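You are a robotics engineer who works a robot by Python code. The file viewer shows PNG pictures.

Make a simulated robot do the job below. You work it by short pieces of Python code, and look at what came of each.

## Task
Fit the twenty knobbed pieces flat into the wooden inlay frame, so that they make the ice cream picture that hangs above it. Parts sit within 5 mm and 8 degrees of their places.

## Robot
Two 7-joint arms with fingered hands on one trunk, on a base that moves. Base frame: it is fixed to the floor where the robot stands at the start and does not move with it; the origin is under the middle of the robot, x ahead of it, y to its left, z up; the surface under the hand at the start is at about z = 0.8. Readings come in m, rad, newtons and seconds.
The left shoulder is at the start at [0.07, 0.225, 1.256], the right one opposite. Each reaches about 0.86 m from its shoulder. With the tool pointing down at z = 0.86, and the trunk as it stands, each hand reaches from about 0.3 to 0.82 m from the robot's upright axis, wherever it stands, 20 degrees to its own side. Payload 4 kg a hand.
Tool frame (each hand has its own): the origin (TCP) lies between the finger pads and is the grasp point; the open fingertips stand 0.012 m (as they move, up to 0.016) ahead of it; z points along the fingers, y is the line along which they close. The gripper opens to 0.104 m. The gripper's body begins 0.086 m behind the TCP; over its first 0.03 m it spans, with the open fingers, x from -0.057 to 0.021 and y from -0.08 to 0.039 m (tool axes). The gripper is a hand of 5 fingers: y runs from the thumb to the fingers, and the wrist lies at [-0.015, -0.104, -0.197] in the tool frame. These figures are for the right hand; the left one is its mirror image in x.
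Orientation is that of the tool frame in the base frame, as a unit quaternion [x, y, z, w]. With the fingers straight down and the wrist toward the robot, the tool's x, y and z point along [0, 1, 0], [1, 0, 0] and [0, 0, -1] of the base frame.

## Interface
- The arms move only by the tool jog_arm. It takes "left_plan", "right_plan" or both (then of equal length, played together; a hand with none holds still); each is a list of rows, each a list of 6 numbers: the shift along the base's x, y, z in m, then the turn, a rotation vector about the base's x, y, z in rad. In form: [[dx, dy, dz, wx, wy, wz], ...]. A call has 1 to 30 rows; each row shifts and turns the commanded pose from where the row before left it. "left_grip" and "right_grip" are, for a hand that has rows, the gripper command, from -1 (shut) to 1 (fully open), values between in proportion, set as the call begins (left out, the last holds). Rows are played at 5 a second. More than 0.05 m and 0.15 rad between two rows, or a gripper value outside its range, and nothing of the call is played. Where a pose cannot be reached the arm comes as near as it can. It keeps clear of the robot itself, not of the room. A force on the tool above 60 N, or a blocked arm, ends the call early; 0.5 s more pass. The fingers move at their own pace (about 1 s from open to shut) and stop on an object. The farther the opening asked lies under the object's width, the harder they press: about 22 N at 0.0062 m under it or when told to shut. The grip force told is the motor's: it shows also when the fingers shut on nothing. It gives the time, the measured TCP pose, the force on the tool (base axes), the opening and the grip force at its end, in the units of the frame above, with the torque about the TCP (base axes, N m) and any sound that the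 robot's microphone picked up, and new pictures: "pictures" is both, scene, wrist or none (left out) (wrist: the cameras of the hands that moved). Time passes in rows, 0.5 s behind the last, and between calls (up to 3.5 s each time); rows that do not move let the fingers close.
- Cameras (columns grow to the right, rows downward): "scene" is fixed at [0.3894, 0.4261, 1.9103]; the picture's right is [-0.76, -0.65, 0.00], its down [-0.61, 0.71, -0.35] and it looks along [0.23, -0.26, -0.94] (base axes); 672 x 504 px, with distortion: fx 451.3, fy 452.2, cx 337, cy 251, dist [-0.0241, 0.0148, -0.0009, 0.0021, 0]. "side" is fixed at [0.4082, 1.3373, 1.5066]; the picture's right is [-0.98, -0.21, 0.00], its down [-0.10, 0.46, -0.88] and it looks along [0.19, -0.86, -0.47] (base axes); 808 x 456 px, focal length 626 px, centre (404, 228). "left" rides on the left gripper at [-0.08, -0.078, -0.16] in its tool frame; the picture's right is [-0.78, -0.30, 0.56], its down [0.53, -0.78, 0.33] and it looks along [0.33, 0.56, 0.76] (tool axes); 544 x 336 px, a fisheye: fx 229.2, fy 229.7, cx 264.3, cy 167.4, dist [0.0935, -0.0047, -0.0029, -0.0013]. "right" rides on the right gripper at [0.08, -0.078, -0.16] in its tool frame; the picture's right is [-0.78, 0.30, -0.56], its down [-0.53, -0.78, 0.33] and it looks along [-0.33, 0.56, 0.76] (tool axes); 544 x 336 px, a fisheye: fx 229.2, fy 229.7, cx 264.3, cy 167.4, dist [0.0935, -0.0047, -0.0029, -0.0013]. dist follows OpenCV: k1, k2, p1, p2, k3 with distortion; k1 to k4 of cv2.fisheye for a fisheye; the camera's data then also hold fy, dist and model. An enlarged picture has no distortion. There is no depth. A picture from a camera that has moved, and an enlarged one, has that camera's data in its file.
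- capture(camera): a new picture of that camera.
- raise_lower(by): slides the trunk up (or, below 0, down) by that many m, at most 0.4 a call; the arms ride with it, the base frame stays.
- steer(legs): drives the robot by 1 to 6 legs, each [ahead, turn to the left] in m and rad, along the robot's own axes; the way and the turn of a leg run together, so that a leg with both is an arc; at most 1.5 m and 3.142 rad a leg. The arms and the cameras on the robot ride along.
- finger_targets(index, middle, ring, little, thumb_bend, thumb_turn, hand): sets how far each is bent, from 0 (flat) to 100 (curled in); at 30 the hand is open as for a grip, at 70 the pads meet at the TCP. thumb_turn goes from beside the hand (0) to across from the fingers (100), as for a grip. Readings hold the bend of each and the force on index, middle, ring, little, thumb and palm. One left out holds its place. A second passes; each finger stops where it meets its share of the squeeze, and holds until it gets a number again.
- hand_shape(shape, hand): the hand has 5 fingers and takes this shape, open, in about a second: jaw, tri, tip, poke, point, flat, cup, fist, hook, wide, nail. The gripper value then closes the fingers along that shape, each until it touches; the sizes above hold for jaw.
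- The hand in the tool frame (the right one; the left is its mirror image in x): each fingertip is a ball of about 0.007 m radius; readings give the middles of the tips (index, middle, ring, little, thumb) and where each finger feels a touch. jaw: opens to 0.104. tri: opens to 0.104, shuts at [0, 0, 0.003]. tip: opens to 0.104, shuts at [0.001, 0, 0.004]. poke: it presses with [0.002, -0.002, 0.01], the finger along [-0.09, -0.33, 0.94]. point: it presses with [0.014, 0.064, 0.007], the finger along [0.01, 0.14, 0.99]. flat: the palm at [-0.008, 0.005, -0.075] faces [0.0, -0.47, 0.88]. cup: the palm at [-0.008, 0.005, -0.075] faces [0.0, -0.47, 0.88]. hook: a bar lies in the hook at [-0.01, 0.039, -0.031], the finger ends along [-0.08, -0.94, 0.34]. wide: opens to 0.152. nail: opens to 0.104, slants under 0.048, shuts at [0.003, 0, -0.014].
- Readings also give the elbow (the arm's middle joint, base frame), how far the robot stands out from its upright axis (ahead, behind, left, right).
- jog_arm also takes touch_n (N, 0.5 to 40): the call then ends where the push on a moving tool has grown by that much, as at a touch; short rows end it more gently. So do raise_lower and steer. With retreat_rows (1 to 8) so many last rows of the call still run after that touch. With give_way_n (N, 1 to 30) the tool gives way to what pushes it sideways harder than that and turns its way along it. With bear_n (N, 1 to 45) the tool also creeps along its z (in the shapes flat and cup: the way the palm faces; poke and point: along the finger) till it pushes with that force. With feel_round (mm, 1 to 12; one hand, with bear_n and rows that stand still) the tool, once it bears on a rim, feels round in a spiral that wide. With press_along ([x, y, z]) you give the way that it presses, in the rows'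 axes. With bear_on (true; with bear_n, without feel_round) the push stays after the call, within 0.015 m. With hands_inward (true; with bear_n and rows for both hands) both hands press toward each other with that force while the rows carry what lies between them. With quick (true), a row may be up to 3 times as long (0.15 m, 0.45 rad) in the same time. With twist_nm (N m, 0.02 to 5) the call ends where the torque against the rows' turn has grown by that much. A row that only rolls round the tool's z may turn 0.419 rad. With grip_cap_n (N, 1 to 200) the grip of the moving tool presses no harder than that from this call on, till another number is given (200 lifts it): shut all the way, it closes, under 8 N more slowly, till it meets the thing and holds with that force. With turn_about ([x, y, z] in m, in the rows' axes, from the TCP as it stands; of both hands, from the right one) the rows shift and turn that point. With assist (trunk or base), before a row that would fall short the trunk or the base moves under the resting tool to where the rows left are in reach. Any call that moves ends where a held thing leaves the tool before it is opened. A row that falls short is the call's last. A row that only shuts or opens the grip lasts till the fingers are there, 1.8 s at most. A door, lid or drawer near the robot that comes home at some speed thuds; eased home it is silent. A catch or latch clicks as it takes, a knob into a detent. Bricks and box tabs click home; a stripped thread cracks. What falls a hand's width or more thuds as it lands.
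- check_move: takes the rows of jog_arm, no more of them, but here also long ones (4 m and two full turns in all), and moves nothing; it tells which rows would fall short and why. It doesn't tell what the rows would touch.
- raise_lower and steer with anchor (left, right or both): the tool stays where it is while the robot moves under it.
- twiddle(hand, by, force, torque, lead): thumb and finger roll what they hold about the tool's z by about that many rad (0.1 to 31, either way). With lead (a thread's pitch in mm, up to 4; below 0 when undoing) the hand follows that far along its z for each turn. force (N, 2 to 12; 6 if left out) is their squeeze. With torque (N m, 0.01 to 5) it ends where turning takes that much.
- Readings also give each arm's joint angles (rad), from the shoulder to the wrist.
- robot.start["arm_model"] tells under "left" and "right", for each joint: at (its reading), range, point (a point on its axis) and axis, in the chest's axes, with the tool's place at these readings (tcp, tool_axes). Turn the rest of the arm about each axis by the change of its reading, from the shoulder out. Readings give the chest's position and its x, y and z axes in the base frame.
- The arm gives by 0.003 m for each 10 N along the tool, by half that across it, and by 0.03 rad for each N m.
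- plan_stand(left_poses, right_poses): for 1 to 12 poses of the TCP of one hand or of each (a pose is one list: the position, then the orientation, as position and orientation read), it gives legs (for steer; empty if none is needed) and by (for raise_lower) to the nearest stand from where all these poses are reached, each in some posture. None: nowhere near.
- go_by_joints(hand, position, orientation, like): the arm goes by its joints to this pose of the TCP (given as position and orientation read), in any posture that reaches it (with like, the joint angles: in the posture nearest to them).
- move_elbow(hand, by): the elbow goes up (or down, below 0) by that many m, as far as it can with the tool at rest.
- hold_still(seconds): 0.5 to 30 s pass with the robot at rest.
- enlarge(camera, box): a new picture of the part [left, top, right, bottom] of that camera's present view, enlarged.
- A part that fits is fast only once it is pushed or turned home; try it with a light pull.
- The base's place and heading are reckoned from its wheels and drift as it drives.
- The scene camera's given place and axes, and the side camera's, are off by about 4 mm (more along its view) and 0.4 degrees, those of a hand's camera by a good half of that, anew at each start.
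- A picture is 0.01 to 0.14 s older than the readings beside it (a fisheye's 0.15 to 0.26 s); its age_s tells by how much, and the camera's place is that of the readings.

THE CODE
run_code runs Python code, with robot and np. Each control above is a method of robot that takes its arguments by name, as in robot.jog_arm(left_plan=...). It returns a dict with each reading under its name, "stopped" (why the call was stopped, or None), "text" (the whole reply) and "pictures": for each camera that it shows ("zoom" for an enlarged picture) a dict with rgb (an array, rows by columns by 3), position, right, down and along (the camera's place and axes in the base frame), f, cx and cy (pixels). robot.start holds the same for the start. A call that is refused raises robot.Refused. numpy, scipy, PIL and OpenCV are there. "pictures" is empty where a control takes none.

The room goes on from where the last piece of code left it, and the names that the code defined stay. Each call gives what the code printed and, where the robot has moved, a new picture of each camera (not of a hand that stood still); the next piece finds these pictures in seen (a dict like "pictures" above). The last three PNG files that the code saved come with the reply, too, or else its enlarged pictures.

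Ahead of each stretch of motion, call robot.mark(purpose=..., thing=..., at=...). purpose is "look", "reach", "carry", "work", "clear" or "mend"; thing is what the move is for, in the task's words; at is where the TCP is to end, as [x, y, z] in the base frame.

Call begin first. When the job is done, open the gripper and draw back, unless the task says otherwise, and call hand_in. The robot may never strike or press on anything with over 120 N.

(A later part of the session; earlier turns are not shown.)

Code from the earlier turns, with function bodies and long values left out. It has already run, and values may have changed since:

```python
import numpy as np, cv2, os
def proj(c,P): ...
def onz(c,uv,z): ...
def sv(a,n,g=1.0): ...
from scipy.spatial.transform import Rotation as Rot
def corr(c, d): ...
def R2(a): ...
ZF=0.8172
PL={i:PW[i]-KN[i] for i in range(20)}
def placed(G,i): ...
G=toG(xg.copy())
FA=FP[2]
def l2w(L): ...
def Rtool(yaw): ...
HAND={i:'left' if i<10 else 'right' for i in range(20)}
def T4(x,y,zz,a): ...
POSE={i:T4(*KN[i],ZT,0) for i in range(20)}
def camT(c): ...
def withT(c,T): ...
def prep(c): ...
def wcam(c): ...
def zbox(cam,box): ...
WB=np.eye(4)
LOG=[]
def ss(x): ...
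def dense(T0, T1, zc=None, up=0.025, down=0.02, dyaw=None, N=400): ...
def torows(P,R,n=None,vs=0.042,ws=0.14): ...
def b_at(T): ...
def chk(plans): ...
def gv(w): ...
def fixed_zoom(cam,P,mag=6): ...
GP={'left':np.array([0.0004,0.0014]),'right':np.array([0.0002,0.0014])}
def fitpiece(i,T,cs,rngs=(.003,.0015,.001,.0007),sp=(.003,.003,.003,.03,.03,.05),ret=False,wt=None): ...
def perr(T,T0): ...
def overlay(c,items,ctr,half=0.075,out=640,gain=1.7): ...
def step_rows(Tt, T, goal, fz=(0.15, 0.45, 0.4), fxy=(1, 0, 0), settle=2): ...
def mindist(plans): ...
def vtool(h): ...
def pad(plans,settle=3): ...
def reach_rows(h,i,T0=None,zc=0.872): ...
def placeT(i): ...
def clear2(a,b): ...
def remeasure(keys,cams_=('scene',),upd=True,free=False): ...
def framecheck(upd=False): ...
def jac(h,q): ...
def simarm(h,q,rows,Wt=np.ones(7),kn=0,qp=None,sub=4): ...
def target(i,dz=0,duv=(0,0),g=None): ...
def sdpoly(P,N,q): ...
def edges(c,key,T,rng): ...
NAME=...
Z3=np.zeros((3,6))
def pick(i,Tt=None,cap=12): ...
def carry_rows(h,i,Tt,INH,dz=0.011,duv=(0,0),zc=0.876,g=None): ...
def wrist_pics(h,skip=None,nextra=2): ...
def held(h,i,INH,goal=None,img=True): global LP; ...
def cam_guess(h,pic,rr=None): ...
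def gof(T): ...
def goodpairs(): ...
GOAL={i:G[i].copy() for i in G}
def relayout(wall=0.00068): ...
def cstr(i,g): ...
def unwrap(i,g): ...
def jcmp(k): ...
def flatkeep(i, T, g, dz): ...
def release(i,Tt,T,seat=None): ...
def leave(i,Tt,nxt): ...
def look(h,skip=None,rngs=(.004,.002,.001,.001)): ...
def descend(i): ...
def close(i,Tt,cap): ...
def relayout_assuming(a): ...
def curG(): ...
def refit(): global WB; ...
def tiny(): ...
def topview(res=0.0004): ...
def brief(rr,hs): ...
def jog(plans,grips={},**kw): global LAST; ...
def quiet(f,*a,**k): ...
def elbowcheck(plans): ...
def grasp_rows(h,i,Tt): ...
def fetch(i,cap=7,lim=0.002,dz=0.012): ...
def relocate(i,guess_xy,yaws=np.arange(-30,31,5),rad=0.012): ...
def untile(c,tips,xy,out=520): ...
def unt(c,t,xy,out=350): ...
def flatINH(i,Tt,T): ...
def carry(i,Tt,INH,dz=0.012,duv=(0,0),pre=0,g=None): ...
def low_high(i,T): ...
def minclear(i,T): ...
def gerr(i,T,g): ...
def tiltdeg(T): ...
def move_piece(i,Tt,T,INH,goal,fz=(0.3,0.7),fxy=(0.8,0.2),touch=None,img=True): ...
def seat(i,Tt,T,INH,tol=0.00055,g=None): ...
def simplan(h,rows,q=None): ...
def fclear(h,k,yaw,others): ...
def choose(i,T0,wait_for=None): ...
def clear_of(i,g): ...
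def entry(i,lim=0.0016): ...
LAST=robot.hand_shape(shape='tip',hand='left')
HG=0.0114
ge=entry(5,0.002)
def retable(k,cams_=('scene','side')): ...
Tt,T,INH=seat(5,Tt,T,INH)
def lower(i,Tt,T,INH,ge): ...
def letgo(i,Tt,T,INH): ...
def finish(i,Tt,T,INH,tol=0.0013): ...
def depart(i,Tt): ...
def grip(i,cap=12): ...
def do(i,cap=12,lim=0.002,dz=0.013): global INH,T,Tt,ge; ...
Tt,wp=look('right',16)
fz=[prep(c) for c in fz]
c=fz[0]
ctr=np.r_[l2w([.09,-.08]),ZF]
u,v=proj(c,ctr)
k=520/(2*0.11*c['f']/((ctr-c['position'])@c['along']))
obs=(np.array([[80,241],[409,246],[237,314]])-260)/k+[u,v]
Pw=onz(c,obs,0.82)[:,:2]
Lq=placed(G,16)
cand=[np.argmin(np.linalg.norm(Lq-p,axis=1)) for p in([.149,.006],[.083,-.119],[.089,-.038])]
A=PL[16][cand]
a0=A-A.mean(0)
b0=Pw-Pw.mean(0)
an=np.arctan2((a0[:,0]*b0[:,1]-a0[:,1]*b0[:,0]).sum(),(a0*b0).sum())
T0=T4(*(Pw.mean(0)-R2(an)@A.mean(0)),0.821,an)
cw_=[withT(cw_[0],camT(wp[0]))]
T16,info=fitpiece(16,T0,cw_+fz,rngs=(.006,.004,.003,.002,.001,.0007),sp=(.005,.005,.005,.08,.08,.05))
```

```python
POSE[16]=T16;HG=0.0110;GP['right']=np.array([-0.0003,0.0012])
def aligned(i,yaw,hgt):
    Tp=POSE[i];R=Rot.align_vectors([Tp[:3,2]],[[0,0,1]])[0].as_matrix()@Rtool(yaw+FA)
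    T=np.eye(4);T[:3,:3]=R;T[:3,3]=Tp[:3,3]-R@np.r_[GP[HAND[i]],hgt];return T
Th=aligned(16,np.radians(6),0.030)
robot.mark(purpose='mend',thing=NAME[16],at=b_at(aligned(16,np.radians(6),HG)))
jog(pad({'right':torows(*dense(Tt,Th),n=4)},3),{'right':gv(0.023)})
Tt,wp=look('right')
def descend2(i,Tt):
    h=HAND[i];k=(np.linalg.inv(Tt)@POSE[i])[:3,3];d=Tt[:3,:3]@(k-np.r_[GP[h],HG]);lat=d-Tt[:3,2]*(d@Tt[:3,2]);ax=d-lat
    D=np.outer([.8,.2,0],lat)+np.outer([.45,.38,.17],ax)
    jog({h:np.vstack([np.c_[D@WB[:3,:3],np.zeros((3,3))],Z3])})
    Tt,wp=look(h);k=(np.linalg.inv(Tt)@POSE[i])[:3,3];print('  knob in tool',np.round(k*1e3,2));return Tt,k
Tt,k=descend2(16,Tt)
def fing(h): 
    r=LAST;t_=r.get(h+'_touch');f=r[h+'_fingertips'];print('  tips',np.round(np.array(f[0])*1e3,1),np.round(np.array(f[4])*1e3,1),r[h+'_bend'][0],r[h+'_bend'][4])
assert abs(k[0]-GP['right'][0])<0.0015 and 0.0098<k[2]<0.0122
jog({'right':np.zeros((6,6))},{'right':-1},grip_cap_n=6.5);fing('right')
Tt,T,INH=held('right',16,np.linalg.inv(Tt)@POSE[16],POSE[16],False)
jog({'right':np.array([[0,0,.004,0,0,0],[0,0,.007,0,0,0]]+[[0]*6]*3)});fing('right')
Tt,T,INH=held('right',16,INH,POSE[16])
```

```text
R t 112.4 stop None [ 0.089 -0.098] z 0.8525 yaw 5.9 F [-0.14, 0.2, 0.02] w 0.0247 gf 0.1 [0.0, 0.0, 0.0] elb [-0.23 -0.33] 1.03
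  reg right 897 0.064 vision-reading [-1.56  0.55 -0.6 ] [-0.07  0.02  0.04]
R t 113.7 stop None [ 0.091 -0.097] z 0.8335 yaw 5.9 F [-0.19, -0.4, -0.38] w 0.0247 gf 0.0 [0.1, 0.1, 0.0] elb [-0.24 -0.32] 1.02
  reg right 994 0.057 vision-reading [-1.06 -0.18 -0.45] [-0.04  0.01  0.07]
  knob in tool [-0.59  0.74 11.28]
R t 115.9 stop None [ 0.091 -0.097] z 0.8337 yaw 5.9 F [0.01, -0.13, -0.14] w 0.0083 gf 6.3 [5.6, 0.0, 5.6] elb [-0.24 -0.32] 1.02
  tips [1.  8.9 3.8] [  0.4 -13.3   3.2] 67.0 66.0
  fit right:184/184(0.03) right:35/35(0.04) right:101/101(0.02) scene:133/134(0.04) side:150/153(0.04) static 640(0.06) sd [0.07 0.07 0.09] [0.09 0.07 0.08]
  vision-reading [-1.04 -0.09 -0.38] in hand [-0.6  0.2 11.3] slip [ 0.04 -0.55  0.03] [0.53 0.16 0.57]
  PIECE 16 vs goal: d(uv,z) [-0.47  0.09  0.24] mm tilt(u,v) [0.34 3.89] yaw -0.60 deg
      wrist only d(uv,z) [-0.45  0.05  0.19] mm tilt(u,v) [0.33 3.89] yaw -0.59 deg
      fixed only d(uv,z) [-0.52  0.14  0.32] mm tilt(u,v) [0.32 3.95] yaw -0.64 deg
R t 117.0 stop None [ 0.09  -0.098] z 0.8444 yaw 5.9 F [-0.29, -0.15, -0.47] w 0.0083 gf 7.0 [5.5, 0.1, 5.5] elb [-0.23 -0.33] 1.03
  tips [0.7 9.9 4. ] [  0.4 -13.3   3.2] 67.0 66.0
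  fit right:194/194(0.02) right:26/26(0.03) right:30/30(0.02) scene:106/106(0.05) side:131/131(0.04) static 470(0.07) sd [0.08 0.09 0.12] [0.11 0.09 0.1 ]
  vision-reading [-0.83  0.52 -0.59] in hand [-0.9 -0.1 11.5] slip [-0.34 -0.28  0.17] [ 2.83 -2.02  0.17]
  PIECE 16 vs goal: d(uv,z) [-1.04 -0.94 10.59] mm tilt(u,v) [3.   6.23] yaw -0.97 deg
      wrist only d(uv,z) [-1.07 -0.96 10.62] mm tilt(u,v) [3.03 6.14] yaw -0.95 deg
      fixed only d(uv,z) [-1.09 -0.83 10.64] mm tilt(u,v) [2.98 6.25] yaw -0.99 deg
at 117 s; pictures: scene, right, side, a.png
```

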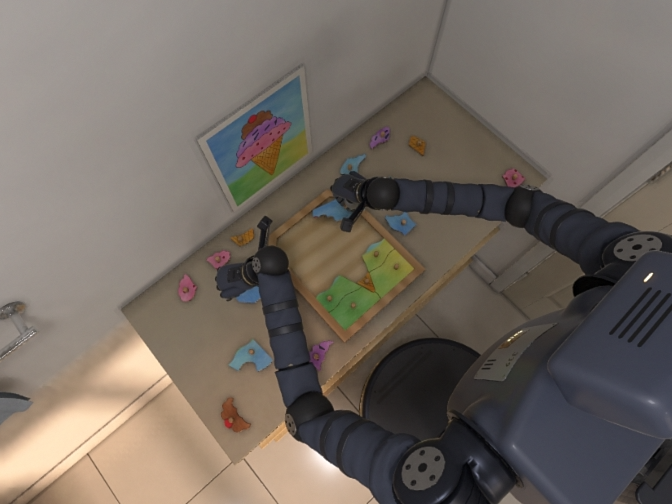

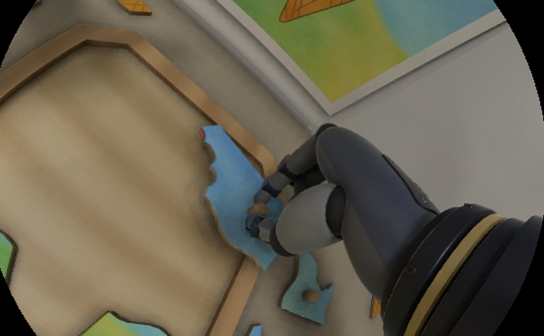

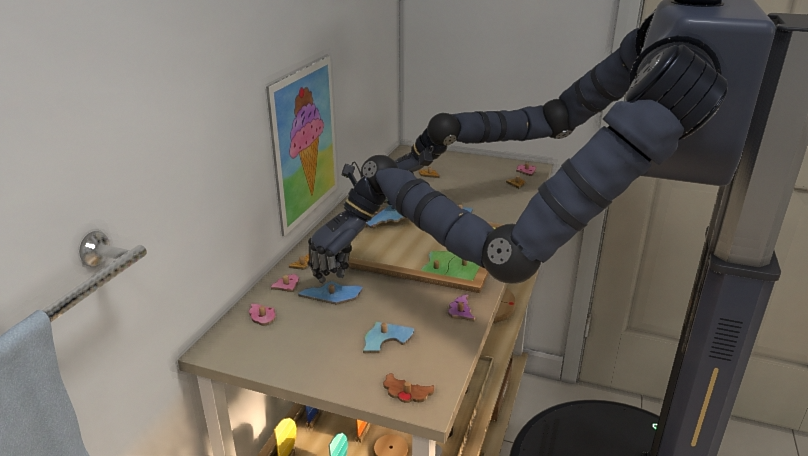

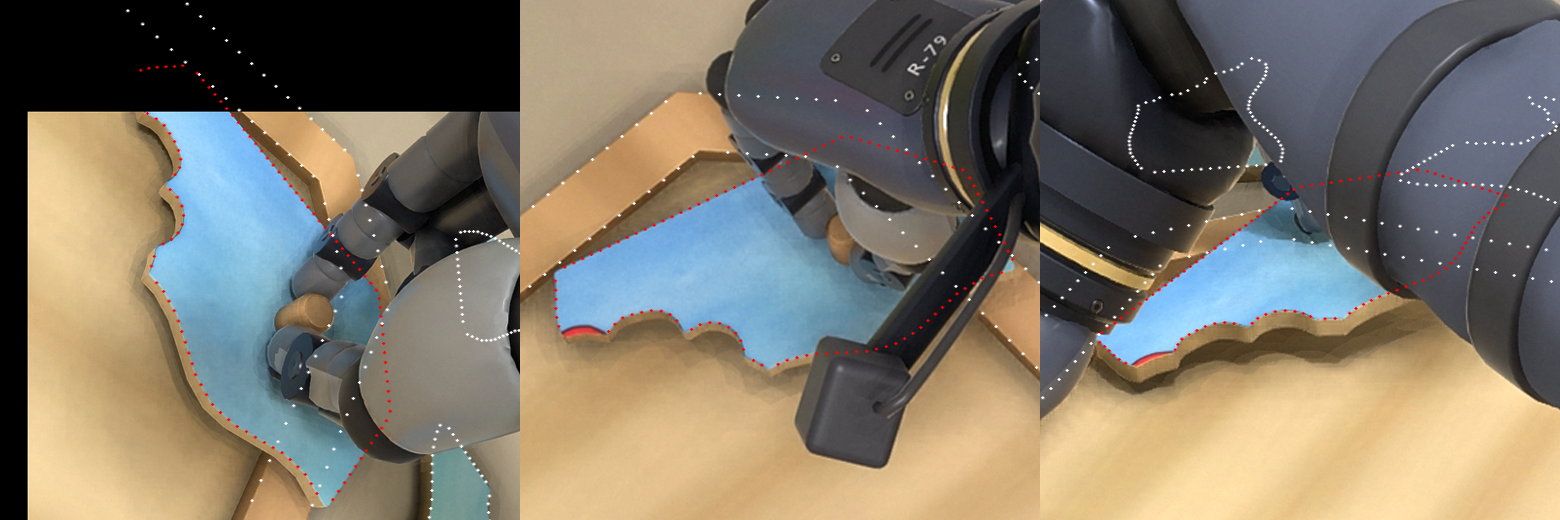

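```python
GP['right']=np.array([-0.0003,0.0006])
h='right';Tg=target(16,0.014,g=ge)@np.linalg.inv(INH)
Rl=Rot.align_vectors([[0,0,1]],[T[:3,2]])[0].as_matrix();Tl=T.copy();Tl[:3,:3]=Rl@T[:3,:3];Tl[2,3]+=0.001;Tl=Tl@np.linalg.inv(INH)
rows=np.vstack([torows(*dense(Tt,Tl),n=1),torows(*dense(Tl,Tg),n=4),Z3])
t_=chk({h:rows});assert t_.startswith('every'),t_
robot.mark(purpose='carry',thing=NAME[16],at=b_at(target(16)@np.linalg.inv(INH)))
jog({h:rows});fing(h)
Tt,T,INH=held(h,16,INH,target(16,g=ge));print(np.array(low_high(16,T))*1e3)
```

```text
R t 118.8 stop None [ 0.115 -0.077] z 0.8431 yaw 22.9 F [0.18, 0.4, -0.4] w 0.0082 gf 6.4 [5.4, 0.0, 5.5] elb [-0.22 -0.34] 1.04
  tips [0.7 9.9 4. ] [  0.4 -13.3   3.2] 67.0 66.0
  fit right:206/206(0.03) right:22/22(0.05) right:98/98(0.02) scene:204/204(0.04) side:92/92(0.05) static 704(0.06) sd [0.06 0.06 0.08] [0.08 0.09 0.07]
  vision-reading [-2.39  0.19 -1.04] in hand [-0.9 -0.2 11.4] slip [ 0.03 -0.12 -0.09] [ 0.31 -0.35  0.15]
  PIECE 16 vs goal: d(uv,z) [-0.12 -1.23 14.22] mm tilt(u,v) [-0.28  0.71] yaw -0.56 deg
      wrist only d(uv,z) [-0.08 -1.26 14.16] mm tilt(u,v) [-0.31  0.57] yaw -0.44 deg
      fixed only d(uv,z) [-0.15 -1.23 14.25] mm tilt(u,v) [-0.33  0.75] yaw -0.60 deg
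[13.17544727 14.76715063]
at 119 s; pictures: scene, right, side, a.png
```

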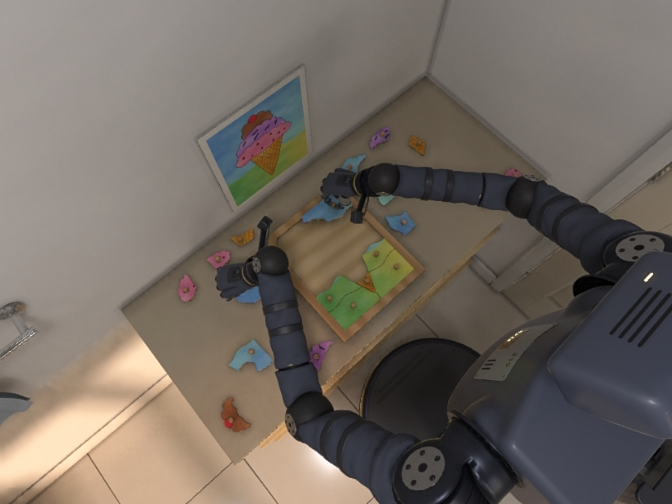

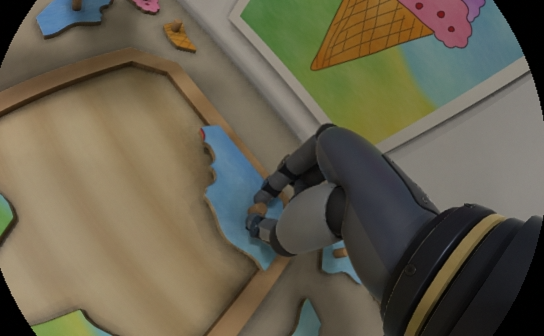

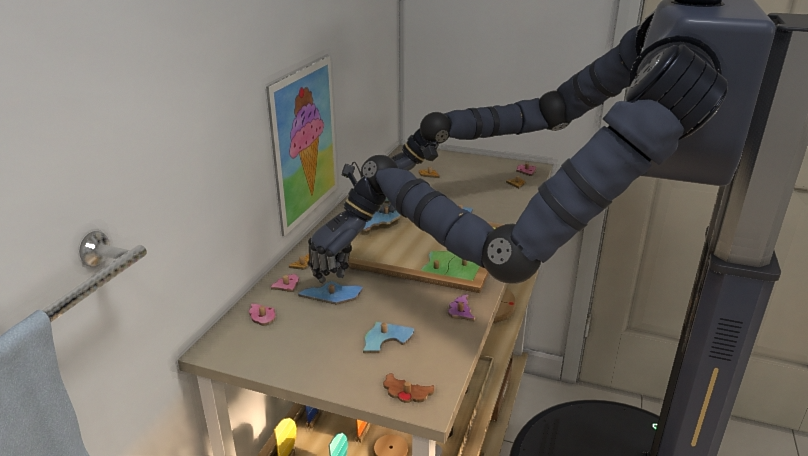

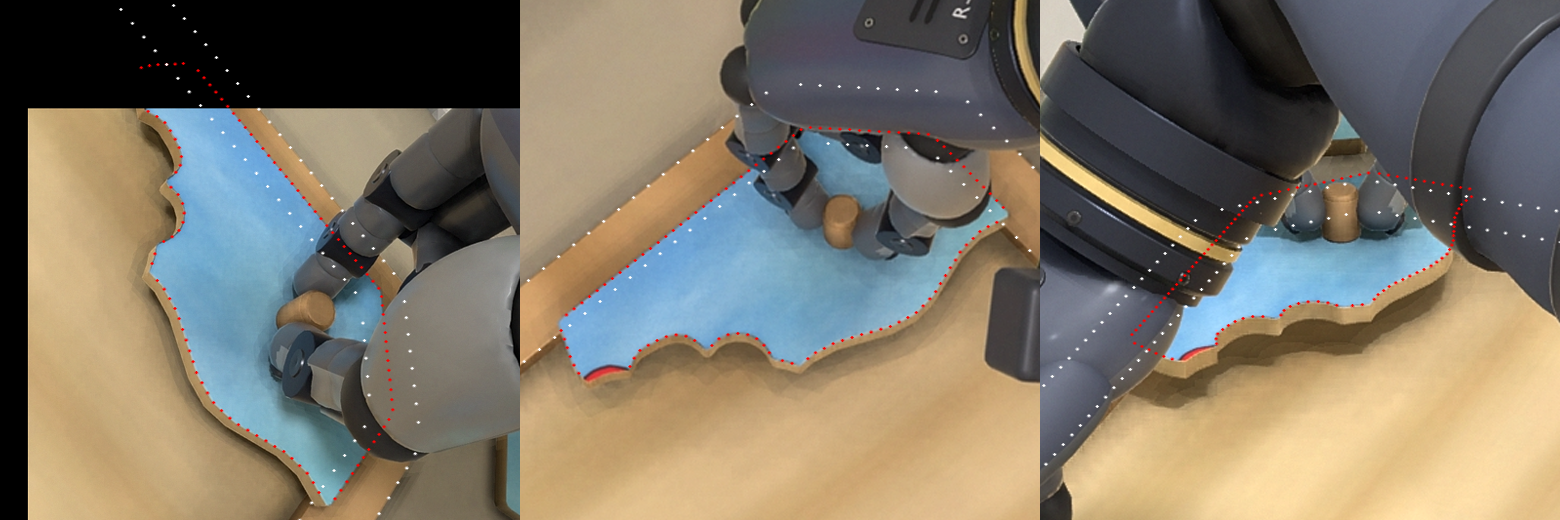

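```python
Tt,T,INH=lower(16,Tt,T,INH,ge)
Tt,T,INH=seat(16,Tt,T,INH)
assert gerr(16,T,GOAL[16])<0.0012
finish(16,Tt,T,INH);tiny()
```

```text
step [  0.31   1.05 -13.52] [0.74 0.19 0.56]
R t 120.3 stop None [ 0.114 -0.075] z 0.8279 yaw 23.6 F [0.0, -0.37, 0.09] w 0.0082 gf 6.0 [5.3, 0.0, 5.5] elb [-0.22 -0.34] 1.04
  fit right:191/191(0.04) right:26/26(0.05) right:90/90(0.02) scene:143/143(0.06) side:153/153(0.05) static 580(0.06) sd [0.06 0.07 0.09] [0.08 0.08 0.06]
  vision-reading [-1.64 -0.41  0.35] in hand [-0.8 -0.2 11.1] slip [ 0.05 -0.03 -0.27] [-0.07 -0.01 -0.04]
  PIECE 16 vs goal: d(uv,z) [-0.26  0.43 -0.02] mm tilt(u,v) [0.41 0.12] yaw 0.30 deg
  clearance {-1: 2.18} height 0.25..0.98
  step [ 1.7  -2.35 -0.58] [ 0.    0.   -0.43]
R t 121.5 stop None [ 0.116 -0.077] z 0.8283 yaw 23.1 F [0.06, -0.4, -0.51] w 0.0082 gf 6.6 [5.3, 0.0, 5.4] elb [-0.22 -0.34] 1.04
  fit right:190/190(0.03) right:21/21(0.03) right:89/89(0.03) scene:123/123(0.04) side:108/108(0.04) static 660(0.06) sd [0.06 0.07 0.09] [0.09 0.09 0.07]
  vision-reading [-1.13  0.06 -0.21] in hand [-0.8 -0.3 11.1] slip [-0.01 -0.02  0.03] [ 0.   -0.13 -0.03]
  PIECE 16 vs goal: d(uv,z) [ 0.19 -0.11  0.39] mm tilt(u,v) [-0.08 -0.18] yaw -0.04 deg
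  clearance {-1: 0.0} height 0.32..0.80
R t 123.2 stop None [ 0.116 -0.077] z 0.8284 yaw 23.1 F [-0.03, 0.25, -0.3] w 0.0213 gf 0.1 [0.0, 0.1, 0.1] elb [-0.22 -0.34] 1.04
  after release d(uv,z) [ 0.12 -0.23  0.08] mm tilt(u,v) [-0.23  0.17] yaw 0.01 deg {-1: -0.05}
  next 15 pick 90 place -2 elbow v -0.466 margin 0.32 finger room 0.030 cost 1.5
  sim elbow end [-0.28 -0.46] 1.09 min v -0.465 margin 0.89
14 rows, gap 0.14 every row is in reach

R t 126.1 stop None [-0.037 -0.189] z 0.8453 yaw 89.8 F [0.43, 0.18, -0.45] w 0.0213 gf 0.2 [0.1, 0.0, 0.1] elb [-0.28 -0.46] 1.09
laid 16 d(uv,z) [ 0.38 -0.31  0.  ] mm tilt(u,v) [-0.  0.] yaw -0.04 deg scene:172/172(0.07) sd [0.06 0.06 0.01][0.01 0.01 0.08]
at 126 s; pictures: scene, right, side, a.png
```

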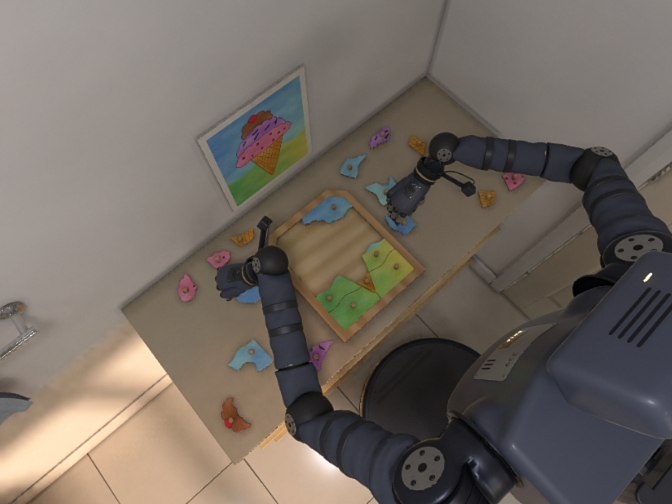

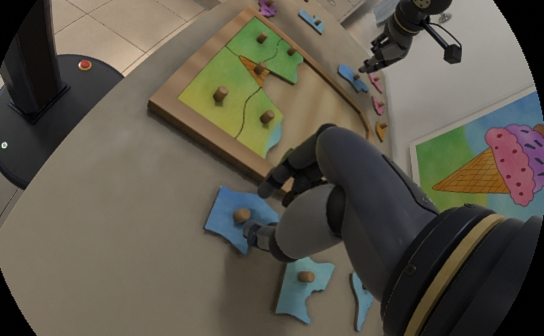

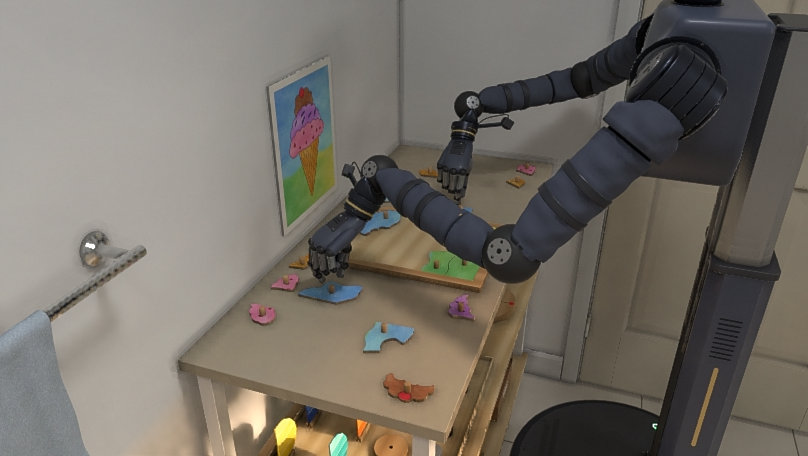

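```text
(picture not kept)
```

```python
GP['left']=np.array([0.0003,0.0008])
_cr=carry_rows
def carry_rows(h,i,Tt,INH,dz=0.011,duv=(0,0),zc=0.867,g=None): return _cr(h,i,Tt,INH,dz,duv,zc,g)
def descend(i):
    h=HAND[i];Tt,wp=quiet(look,h)
    rows,Tg=grasp_rows(h,i,Tt)
    robot.mark(purpose='reach',thing=NAME[i],at=b_at(Tg))
    jog({h:np.vstack([rows,Z3])})
    Tt,wp=quiet(look,h);k=(np.linalg.inv(Tt)@POSE[i])[:3,3];print('  knob in tool',np.round(k*1e3,2))
    return Tt,k
def grip(i,cap=6.5):
    h=HAND[i];Tt,k=descend(i)
    if abs(k[0]-GP[h][0])>0.0011 or abs(k[2]-HG)>0.0012:
        d=Tt[:3,:3]@(k-np.r_[GP[h],HG]);jog({h:np.vstack([np.r_[d@WB[:3,:3],0,0,0],Z3])});Tt,wp=quiet(look,h);k=(np.linalg.inv(Tt)@POSE[i])[:3,3];print('  knob in tool',np.round(k*1e3,2))
    assert abs(k[0]-GP[h][0])<0.0015 and abs(k[1]-GP[h][1])<0.003 and 0.0097<k[2]<0.0125,'off the knob'
    r=jog({h:np.zeros((6,6))},{h:-1},grip_cap_n=cap);fing(h)
    assert min(r[h+'_finger forces'][k] for k in(0,4))>3.5 and r[h+'_gripper_width']>0.005,'weak grip'
    Tt,T,INH=quiet(held,h,i,np.linalg.inv(Tt)@POSE[i],POSE[i],False);print('  gripped:',perr(T,POSE[i]),np.round(INH[:3,3]*1e3,1))
    assert abs(INH[0,3]-GP[h][0])<0.0022,'knob far off the pinch line'
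    return Tt,T,INH
def move_piece(i,Tt,T,INH,goal,fz=(0.3,0.7),fxy=(0.8,0.2),touch=None,img=True):
    h=HAND[i];rows,Tg=quiet(step_rows,Tt,T,goal,fz,fxy,settle=3)
    r=quiet(jog,{h:rows},**({'touch_n':touch} if touch else {}))
    if r['stopped']: print('STOPPED',r['stopped'])
    Tt,T,I2=quiet(held,h,i,INH,goal,img)
    print('  moved; off',perr(T,goal),'| slip %.1f deg'%np.degrees(Rot.from_matrix(I2[:3,:3]@INH[:3,:3].T).magnitude()),cstr(i,unwrap(i,gof(T))),'h %.1f..%.1f'%tuple(np.array(low_high(i,T))*1e3),'F',r.get(h+'_mean force'))
    return Tt,T,I2
def do(i,cap=6.5,lim=0.002,dz=0.014):
    global Tt,T,INH,ge
    try:
        relayout();ge=entry(i,lim)
        Tt,T,INH=grip(i,cap)
        Tt,T,INH=carry(i,Tt,INH,dz,g=ge);fing(HAND[i])
        Tt,T,INH=lower(i,Tt,T,INH,ge)
        Tt,T,INH=seat(i,Tt,T,INH)
        assert gerr(i,T,GOAL[i])<0.0012,'not at its place'
        finish(i,Tt,T,INH);tiny()
    except AssertionError as e:
        print('HALT:',e);tiny() if 'grip' in str(e) or 'knob' in str(e) else None
do(3,lim=0.0022)
```

```text
tightest planned gaps [(np.float64(0.8), (8, 3)), (np.float64(0.81), (6, 5)), (np.float64(0.85), (11, 9))]
  goal-nominal [0.28 0.04] -0.06 {-1: 0.16, 16: 0.71} entry offset [-1.03 -0.33] 0.35 {-1: 0.8, 16: 0.63}
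L t 127.4 stop None [0.106 0.242] z 0.8189 yaw 50.0 F [0.25, 0.05, 0.16] w 0.0244 gf 0.1 [0.0, 0.0, 0.0] elb [-0.26  0.3 ] 1.0
  knob in tool [ 0.39  0.56 11.14]
L t 129.7 stop None [0.105 0.242] z 0.8190 yaw 50.0 F [-0.14, -0.1, 0.35] w 0.0084 gf 5.6 [5.9, 0.1, 6.3] elb [-0.25  0.3 ] 1.0
  tips [-1.6 12.7  3.3] [ 0.2 -9.6  3.4] 66.0 68.0
  gripped: d(uv,z) [1.38 1.92 0.03] mm tilt(u,v) [-0.04 -0.13] yaw -2.16 deg [ 0.4  2.8 11.3]
  sim elbow end [-0.22  0.31] 1.03 min v 0.301 margin 0.71
17 rows, gap to other hand 0.16 every row is in reach

L t 133.2 stop None [0.118 0.071] z 0.8401 yaw -37.2 F [-0.07, -0.16, -0.4] w 0.0078 gf 6.5 [5.6, 0.0, 5.9] elb [-0.22  0.31] 1.03
  fit left:193/193(0.05) left:23/23(0.20) scene:45/46(0.17) side:143/143(0.05) static 993(0.06) sd [0.05 0.06 0.06] [0.08 0.09 0.06]
  vision-reading [-1.19 -0.91  0.87] in hand [ 0.7  2.5 11.4] slip [ 0.26 -0.31  0.14] [ 1.79  0.84 -3.38]
  PIECE 3 vs goal: d(uv,z) [-0.4   1.03 13.16] mm tilt(u,v) [ 1.34 -1.83] yaw 3.43 deg
      wrist only d(uv,z) [-0.45  1.04 13.13] mm tilt(u,v) [ 1.52 -1.57] yaw 3.36 deg
      fixed only d(uv,z) [-0.5   1.26 13.37] mm tilt(u,v) [ 1.27 -1.82] yaw 3.42 deg
  tips [-1.6 12.7  3.3] [ 0.2 -9.6  3.4] 65.0 68.0
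  moved; off d(uv,z) [ 0.21  1.06 -0.4 ] mm tilt(u,v) [-0.24  0.14] yaw 0.13 deg | slip 0.2 deg {-1: -0.26, 16: 1.58} h 7.4..8.0 F [-0.11, -0.47, -0.1]
  moved; off d(uv,z) [-0.32 -0.25 -0.11] mm tilt(u,v) [-0.26  0.12] yaw 0.14 deg | slip 0.1 deg {-1: 0.84, 16: 0.69} h 7.0..7.5 F [-0.01, -0.46, -0.33]
  moved; off d(uv,z) [ 0.41 -0.02  0.42] mm tilt(u,v) [-1.1   0.39] yaw -1.15 deg | slip 1.2 deg {-1: 0.38, 16: 0.18} h -0.1..1.9 F [0.09, 0.16, -0.21]
  moved; off d(uv,z) [-0.44 -0.17  0.42] mm tilt(u,v) [-0.73  0.11] yaw -1.01 deg | slip 1.3 deg {-1: 0.01, 16: 0.25} h -0.0..1.0 F [0.11, 0.38, -0.19]
  moved; off d(uv,z) [ 0.29  0.16 -0.16] mm tilt(u,v) [0.04 0.04] yaw -0.11 deg | slip 0.7 deg {-1: -0.16, 16: 0.83} h -0.1..-0.0 F [-0.04, 0.05, 0.92]
L t 141.1 stop None [0.119 0.07 ] z 0.8277 yaw -39.3 F [-0.04, 0.17, 0.33] w 0.0253 gf 0.1 [0.0, 0.0, 0.0] elb [-0.22  0.31] 1.03
  after release d(uv,z) [ 0.18  0.19 -0.04] mm tilt(u,v) [-0.01 -0.08] yaw -0.04 deg {-1: -0.07, 16: 0.88}
  next 8 pick 40 place -44 elbow v 0.279 margin 0.43 finger room 0.038 cost 1.0
  sim elbow end [-0.51  0.5 ] 1.08 min v 0.312 margin 0.43
16 rows, gap 0.17 every row is in reach

L t 144.6 stop None [-0.128  0.45 ] z 0.8471 yaw 40.1 F [-0.09, 0.0, -0.05] w 0.0247 gf 0.1 [0.0, 0.1, 0.0] elb [-0.5   0.51] 1.1
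laid 3 d(uv,z) [0.33 0.24 0.  ] mm tilt(u,v) [-0.  0.] yaw -0.01 deg scene:215/215(0.03) sd [0.04 0.07 0.01][0.01 0.01 0.07]
laid 16 d(uv,z) [ 0.29 -0.45  0.  ] mm tilt(u,v) [-0.  0.] yaw -0.04 deg scene:164/164(0.03) sd [0.07 0.06 0.01][0.01 0.01 0.08]
at 145 s; pictures: scene, left, side, a.png
```

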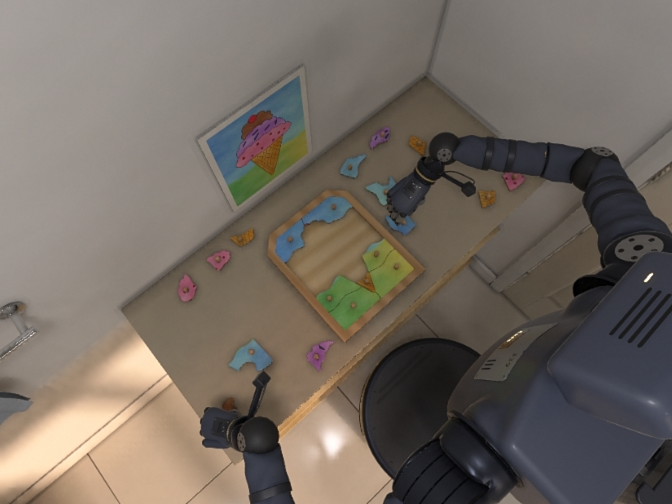

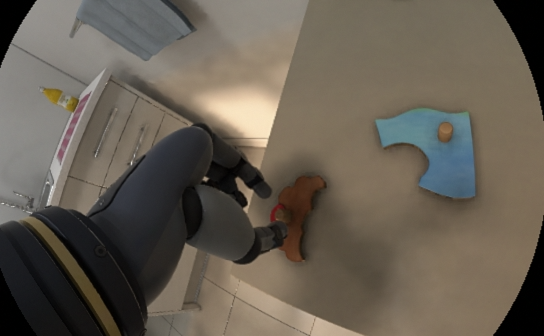

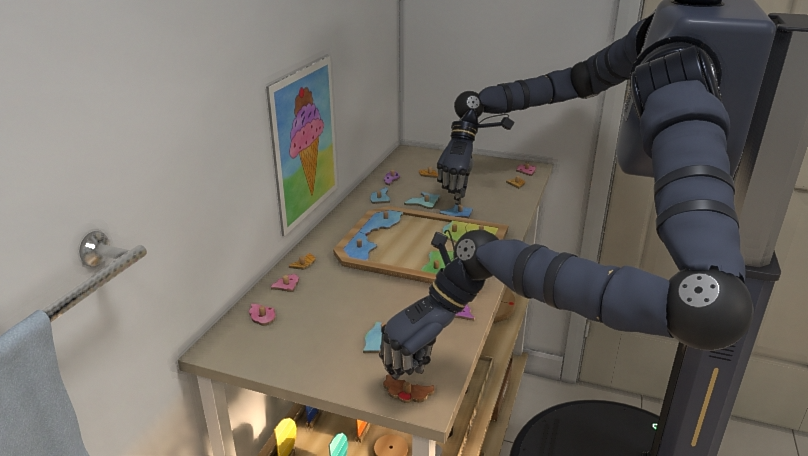

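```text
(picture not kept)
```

```python
do(15,lim=0.0022)
```

```text
tightest planned gaps [(np.float64(0.81), (8, 3)), (np.float64(0.82), (6, 5)), (np.float64(0.85), (18, 13))]
  goal-nominal [0.31 0.09] 0.04 {-1: 0.4, 3: 0.94} entry offset [-1.36 -1.47] -0.15 {-1: 1.84, 3: 1.78}
R t 145.9 stop None [-0.038 -0.188] z 0.8201 yaw 89.7 F [-0.12, -0.04, 0.37] w 0.0213 gf 0.0 [0.2, 0.0, 0.0] elb [-0.29 -0.45] 1.08
  knob in tool [-0.3   0.91 11.64]
R t 147.8 stop None [-0.038 -0.188] z 0.8200 yaw 89.7 F [0.03, -0.15, 0.31] w 0.0116 gf 6.9 [5.1, 0.0, 5.1] elb [-0.29 -0.45] 1.08
  tips [ 0.8 15.   3.1] [ 0.6 -7.8  2.7] 64.0 69.0
  gripped: d(uv,z) [0.48 4.15 0.53] mm tilt(u,v) [0.12 0.12] yaw -1.39 deg [-0.8  5.2 11. ]
  sim elbow end [-0.22 -0.18] 1.02 min v -0.465 margin 0.31
18 rows, gap to other hand 0.14 every row is in reach

R t 151.6 stop None [0.055 0.093] z 0.8409 yaw -0.7 F [-0.1, -0.05, -0.61] w 0.0115 gf 6.5 [4.7, 0.1, 4.9] elb [-0.2  -0.19] 1.04
  fit right:77/77(0.04) right:61/61(0.04) scene:34/40(0.19) side:139/141(0.05) static 625(0.06) sd [0.05 0.08 0.07] [0.09 0.14 0.09]
  vision-reading [-2.2  -0.13 -0.64] in hand [-1.   5.5 11.1] slip [-0.27  0.29  0.1 ] [ 0.55  0.28 -1.48]
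  PIECE 15 vs goal: d(uv,z) [-1.66  0.48 12.72] mm tilt(u,v) [ 0.51 -0.18] yaw 1.58 deg
      wrist only d(uv,z) [-1.74  0.47 12.84] mm tilt(u,v) [ 0.5  -0.24] yaw 1.49 deg
      fixed only d(uv,z) [-1.72  0.73 12.86] mm tilt(u,v) [ 0.56 -0.19] yaw 1.54 deg
  tips [ 0.8 15.   3.1] [ 0.6 -7.8  2.7] 64.0 69.0
  moved; off d(uv,z) [0.21 0.53 0.41] mm tilt(u,v) [ 0.17 -0.02] yaw -0.36 deg | slip 0.4 deg {-1: 1.18, 3: 1.84} h 1.0..1.2 F [-0.21, -0.24, -0.05]
  moved; off d(uv,z) [ 0.01 -0.15  0.72] mm tilt(u,v) [-0.05 -0.08] yaw -1.91 deg | slip 1.9 deg {-1: -0.12, 3: 0.16} h 0.8..0.9 F [0.06, 0.1, 0.11]
  moved; off d(uv,z) [-0.52  0.56  0.44] mm tilt(u,v) [-0.12  0.24] yaw 0.03 deg | slip 0.3 deg {-1: -0.17, 3: 1.25} h 0.4..0.8 F [0.07, -0.56, 0.2]
R t 157.3 stop None [0.056 0.095] z 0.8285 yaw -0.2 F [0.16, -0.23, 0.15] w 0.0243 gf 0.0 [0.0, 0.0, 0.1] elb [-0.18 -0.2 ] 1.06
  after release d(uv,z) [-0.82  0.4   0.08] mm tilt(u,v) [ 0.06 -0.26] yaw 0.20 deg {-1: -0.06, 3: 1.55}
  next 11 pick 0 place 23 elbow v -0.422 margin 0.68 finger room 0.019 cost 0.9
  sim elbow end [-0.21 -0.41] 1.12 min v -0.418 margin 0.88
16 rows, gap 0.14 every row is in reach

R t 160.6 stop None [ 0.197 -0.338] z 0.8477 yaw -0.1 F [0.18, -0.4, -0.13] w 0.0243 gf 0.1 [0.0, 0.1, 0.0] elb [-0.2  -0.41] 1.12
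laid 15 d(uv,z) [-0.58  0.53  0.  ] mm tilt(u,v) [-0.  0.] yaw 0.08 deg scene:156/156(0.03) sd [0.05 0.07 0.01][0.01 0.01 0.11]
laid 3 d(uv,z) [0.33 0.24 0.  ] mm tilt(u,v) [-0.  0.] yaw -0.01 deg scene:222/222(0.03) sd [0.04 0.07 0.01][0.01 0.01 0.06]
at 161 s; pictures: scene, right, side, a.png
```

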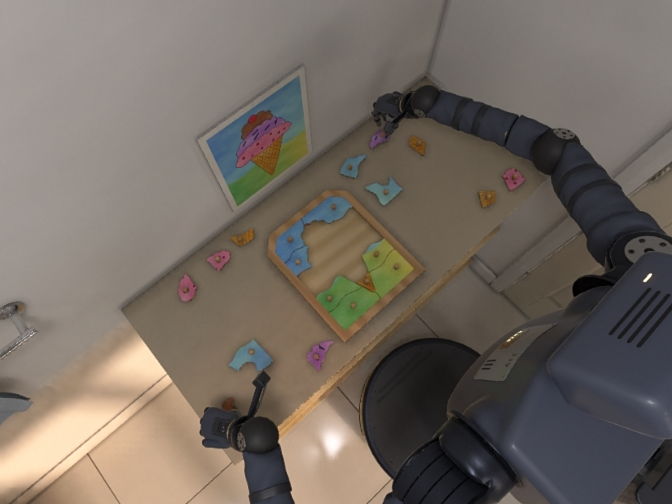

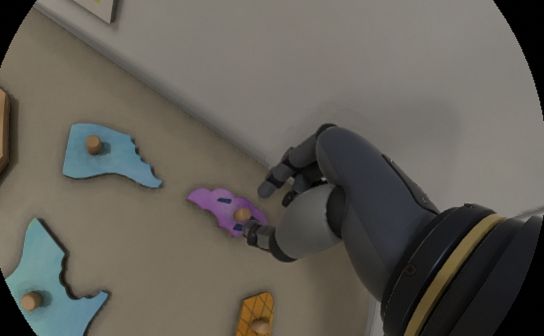

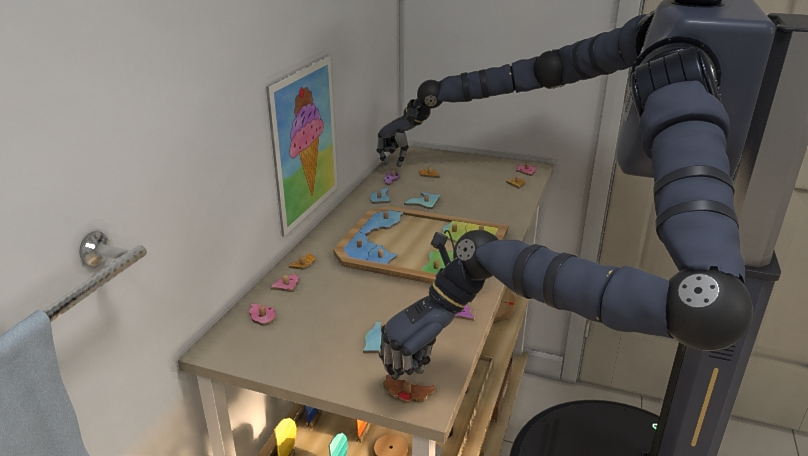

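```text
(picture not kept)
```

```python
do(8,lim=0.0022)
```

```text
tightest planned gaps [(np.float64(0.52), (6, 5)), (np.float64(0.56), (15, 6)), (np.float64(0.67), (15, 11))]
  goal-nominal [ 0.4  -0.15] -0.09 {16: 0.93, 3: 0.92, 15: 1.9} entry offset [-0.76  0.01] 0.04 {16: 1.27, 3: 1.32, 15: 1.63}
L t 162.3 stop None [-0.128  0.454] z 0.8186 yaw 39.9 F [-0.1, 0.17, 0.69] w 0.0208 gf 0.0 [1.1, 0.1, 0.4] elb [-0.51  0.5 ] 1.08
  knob in tool [ 0.17  1.25 10.16]
L t 164.0 stop None [-0.129  0.454] z 0.8202 yaw 40.1 F [-0.16, 0.06, 2.43] w 0.0033 gf 6.2 [10.2, 0.1, 7.8] elb [-0.51  0.5 ] 1.08
  tips [-1.1 11.   4.8] [  0.1 -11.    3.7] 65.0 69.0
HALT: weak grip
at 164 s; pictures: scene, left, side, a.png
```

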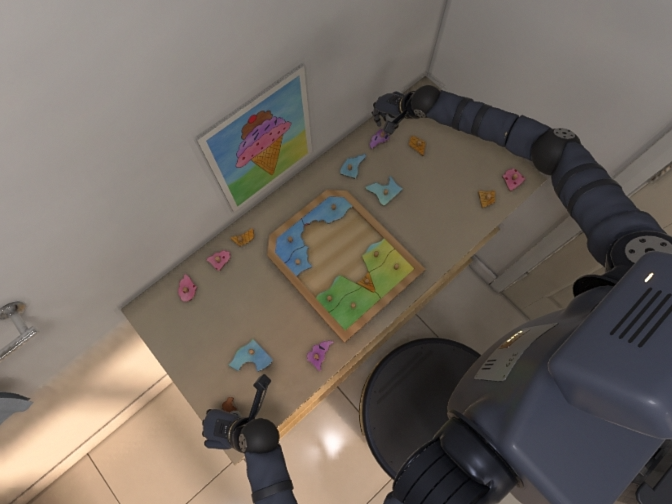

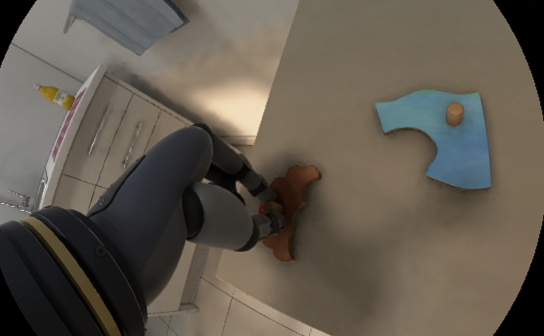

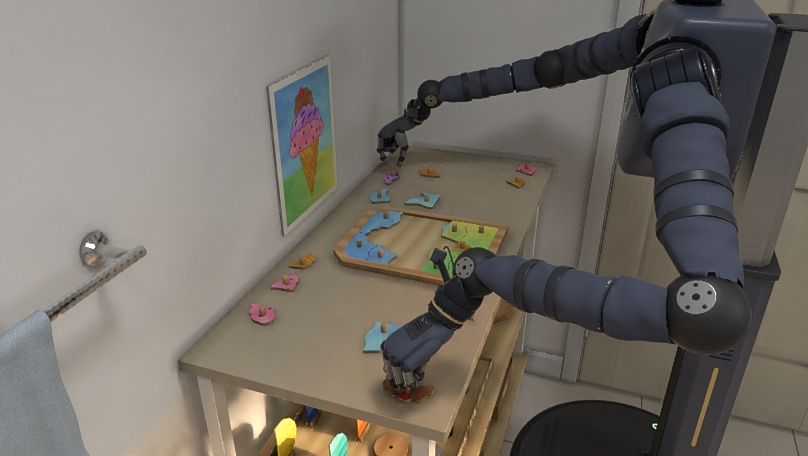

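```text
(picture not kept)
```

```python
print(LAST.get('left_touch'))
Tt,T,INH=held('left',8,np.linalg.inv(vtool('left'))@POSE[8],POSE[8],False)
robot.mark(purpose='carry',thing=NAME[8],at=b_at(target(8)@np.linalg.inv(INH)))
jog({'left':np.array([[0,0,.004,0,0,0],[0,0,.008,0,0,0]]+[[0]*6]*3)});fing('left')
Tt,T,INH=held('left',8,INH,POSE[8])
```

```text
[[-0.0024, 0.0081, 0.0073], None, None, None, [-0.0006, -0.0043, 0.0039]]
  fit left:159/159(0.04) scene:61/61(0.03) side:120/120(0.06) static 255(0.04) sd [0.06 0.08 0.09] [0.18 0.1  0.11]
  vision-reading [-0.26 -2.75  0.06] in hand [-0.5  2.1 11.8] slip [ 1.47  3.4  -0.02] [-0.1   0.07  1.77]
  PIECE 8 vs goal: d(uv,z) [1.75 0.55 0.07] mm tilt(u,v) [ 0.03 -0.12] yaw -1.86 deg
      wrist only d(uv,z) [ 1.74  0.6  -0.02] mm tilt(u,v) [ 0.15 -0.01] yaw -1.75 deg
      fixed only d(uv,z) [1.78 0.54 0.05] mm tilt(u,v) [ 0.08 -0.2 ] yaw -1.91 deg
L t 165.1 stop None [-0.128  0.455] z 0.8313 yaw 40.1 F [-0.14, -0.21, 0.25] w 0.0031 gf 6.8 [7.3, 0.0, 7.7] elb [-0.5  0.5] 1.09
  tips [-1.1 11.   4.8] [  0.2 -11.3   2.7] 65.0 69.0
  fit left:163/163(0.03) scene:61/61(0.03) side:132/132(0.07) static 269(0.03) sd [0.06 0.08 0.09] [0.17 0.1  0.1 ]
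  vision-reading [-1.61 -3.15 -0.14] in hand [-0.4  2.2 12. ] slip [0.13 0.15 0.19] [0.99 0.39 0.74]
  PIECE 8 vs goal: d(uv,z) [ 1.76  1.01 10.77] mm tilt(u,v) [1.2 0.3] yaw -2.66 deg
      wrist only d(uv,z) [ 1.76  0.98 10.8 ] mm tilt(u,v) [1.38 0.47] yaw -2.54 deg
      fixed only d(uv,z) [ 1.76  1.01 10.77] mm tilt(u,v) [1.22 0.22] yaw -2.68 deg
at 165 s; pictures: scene, left, side, a.png
```

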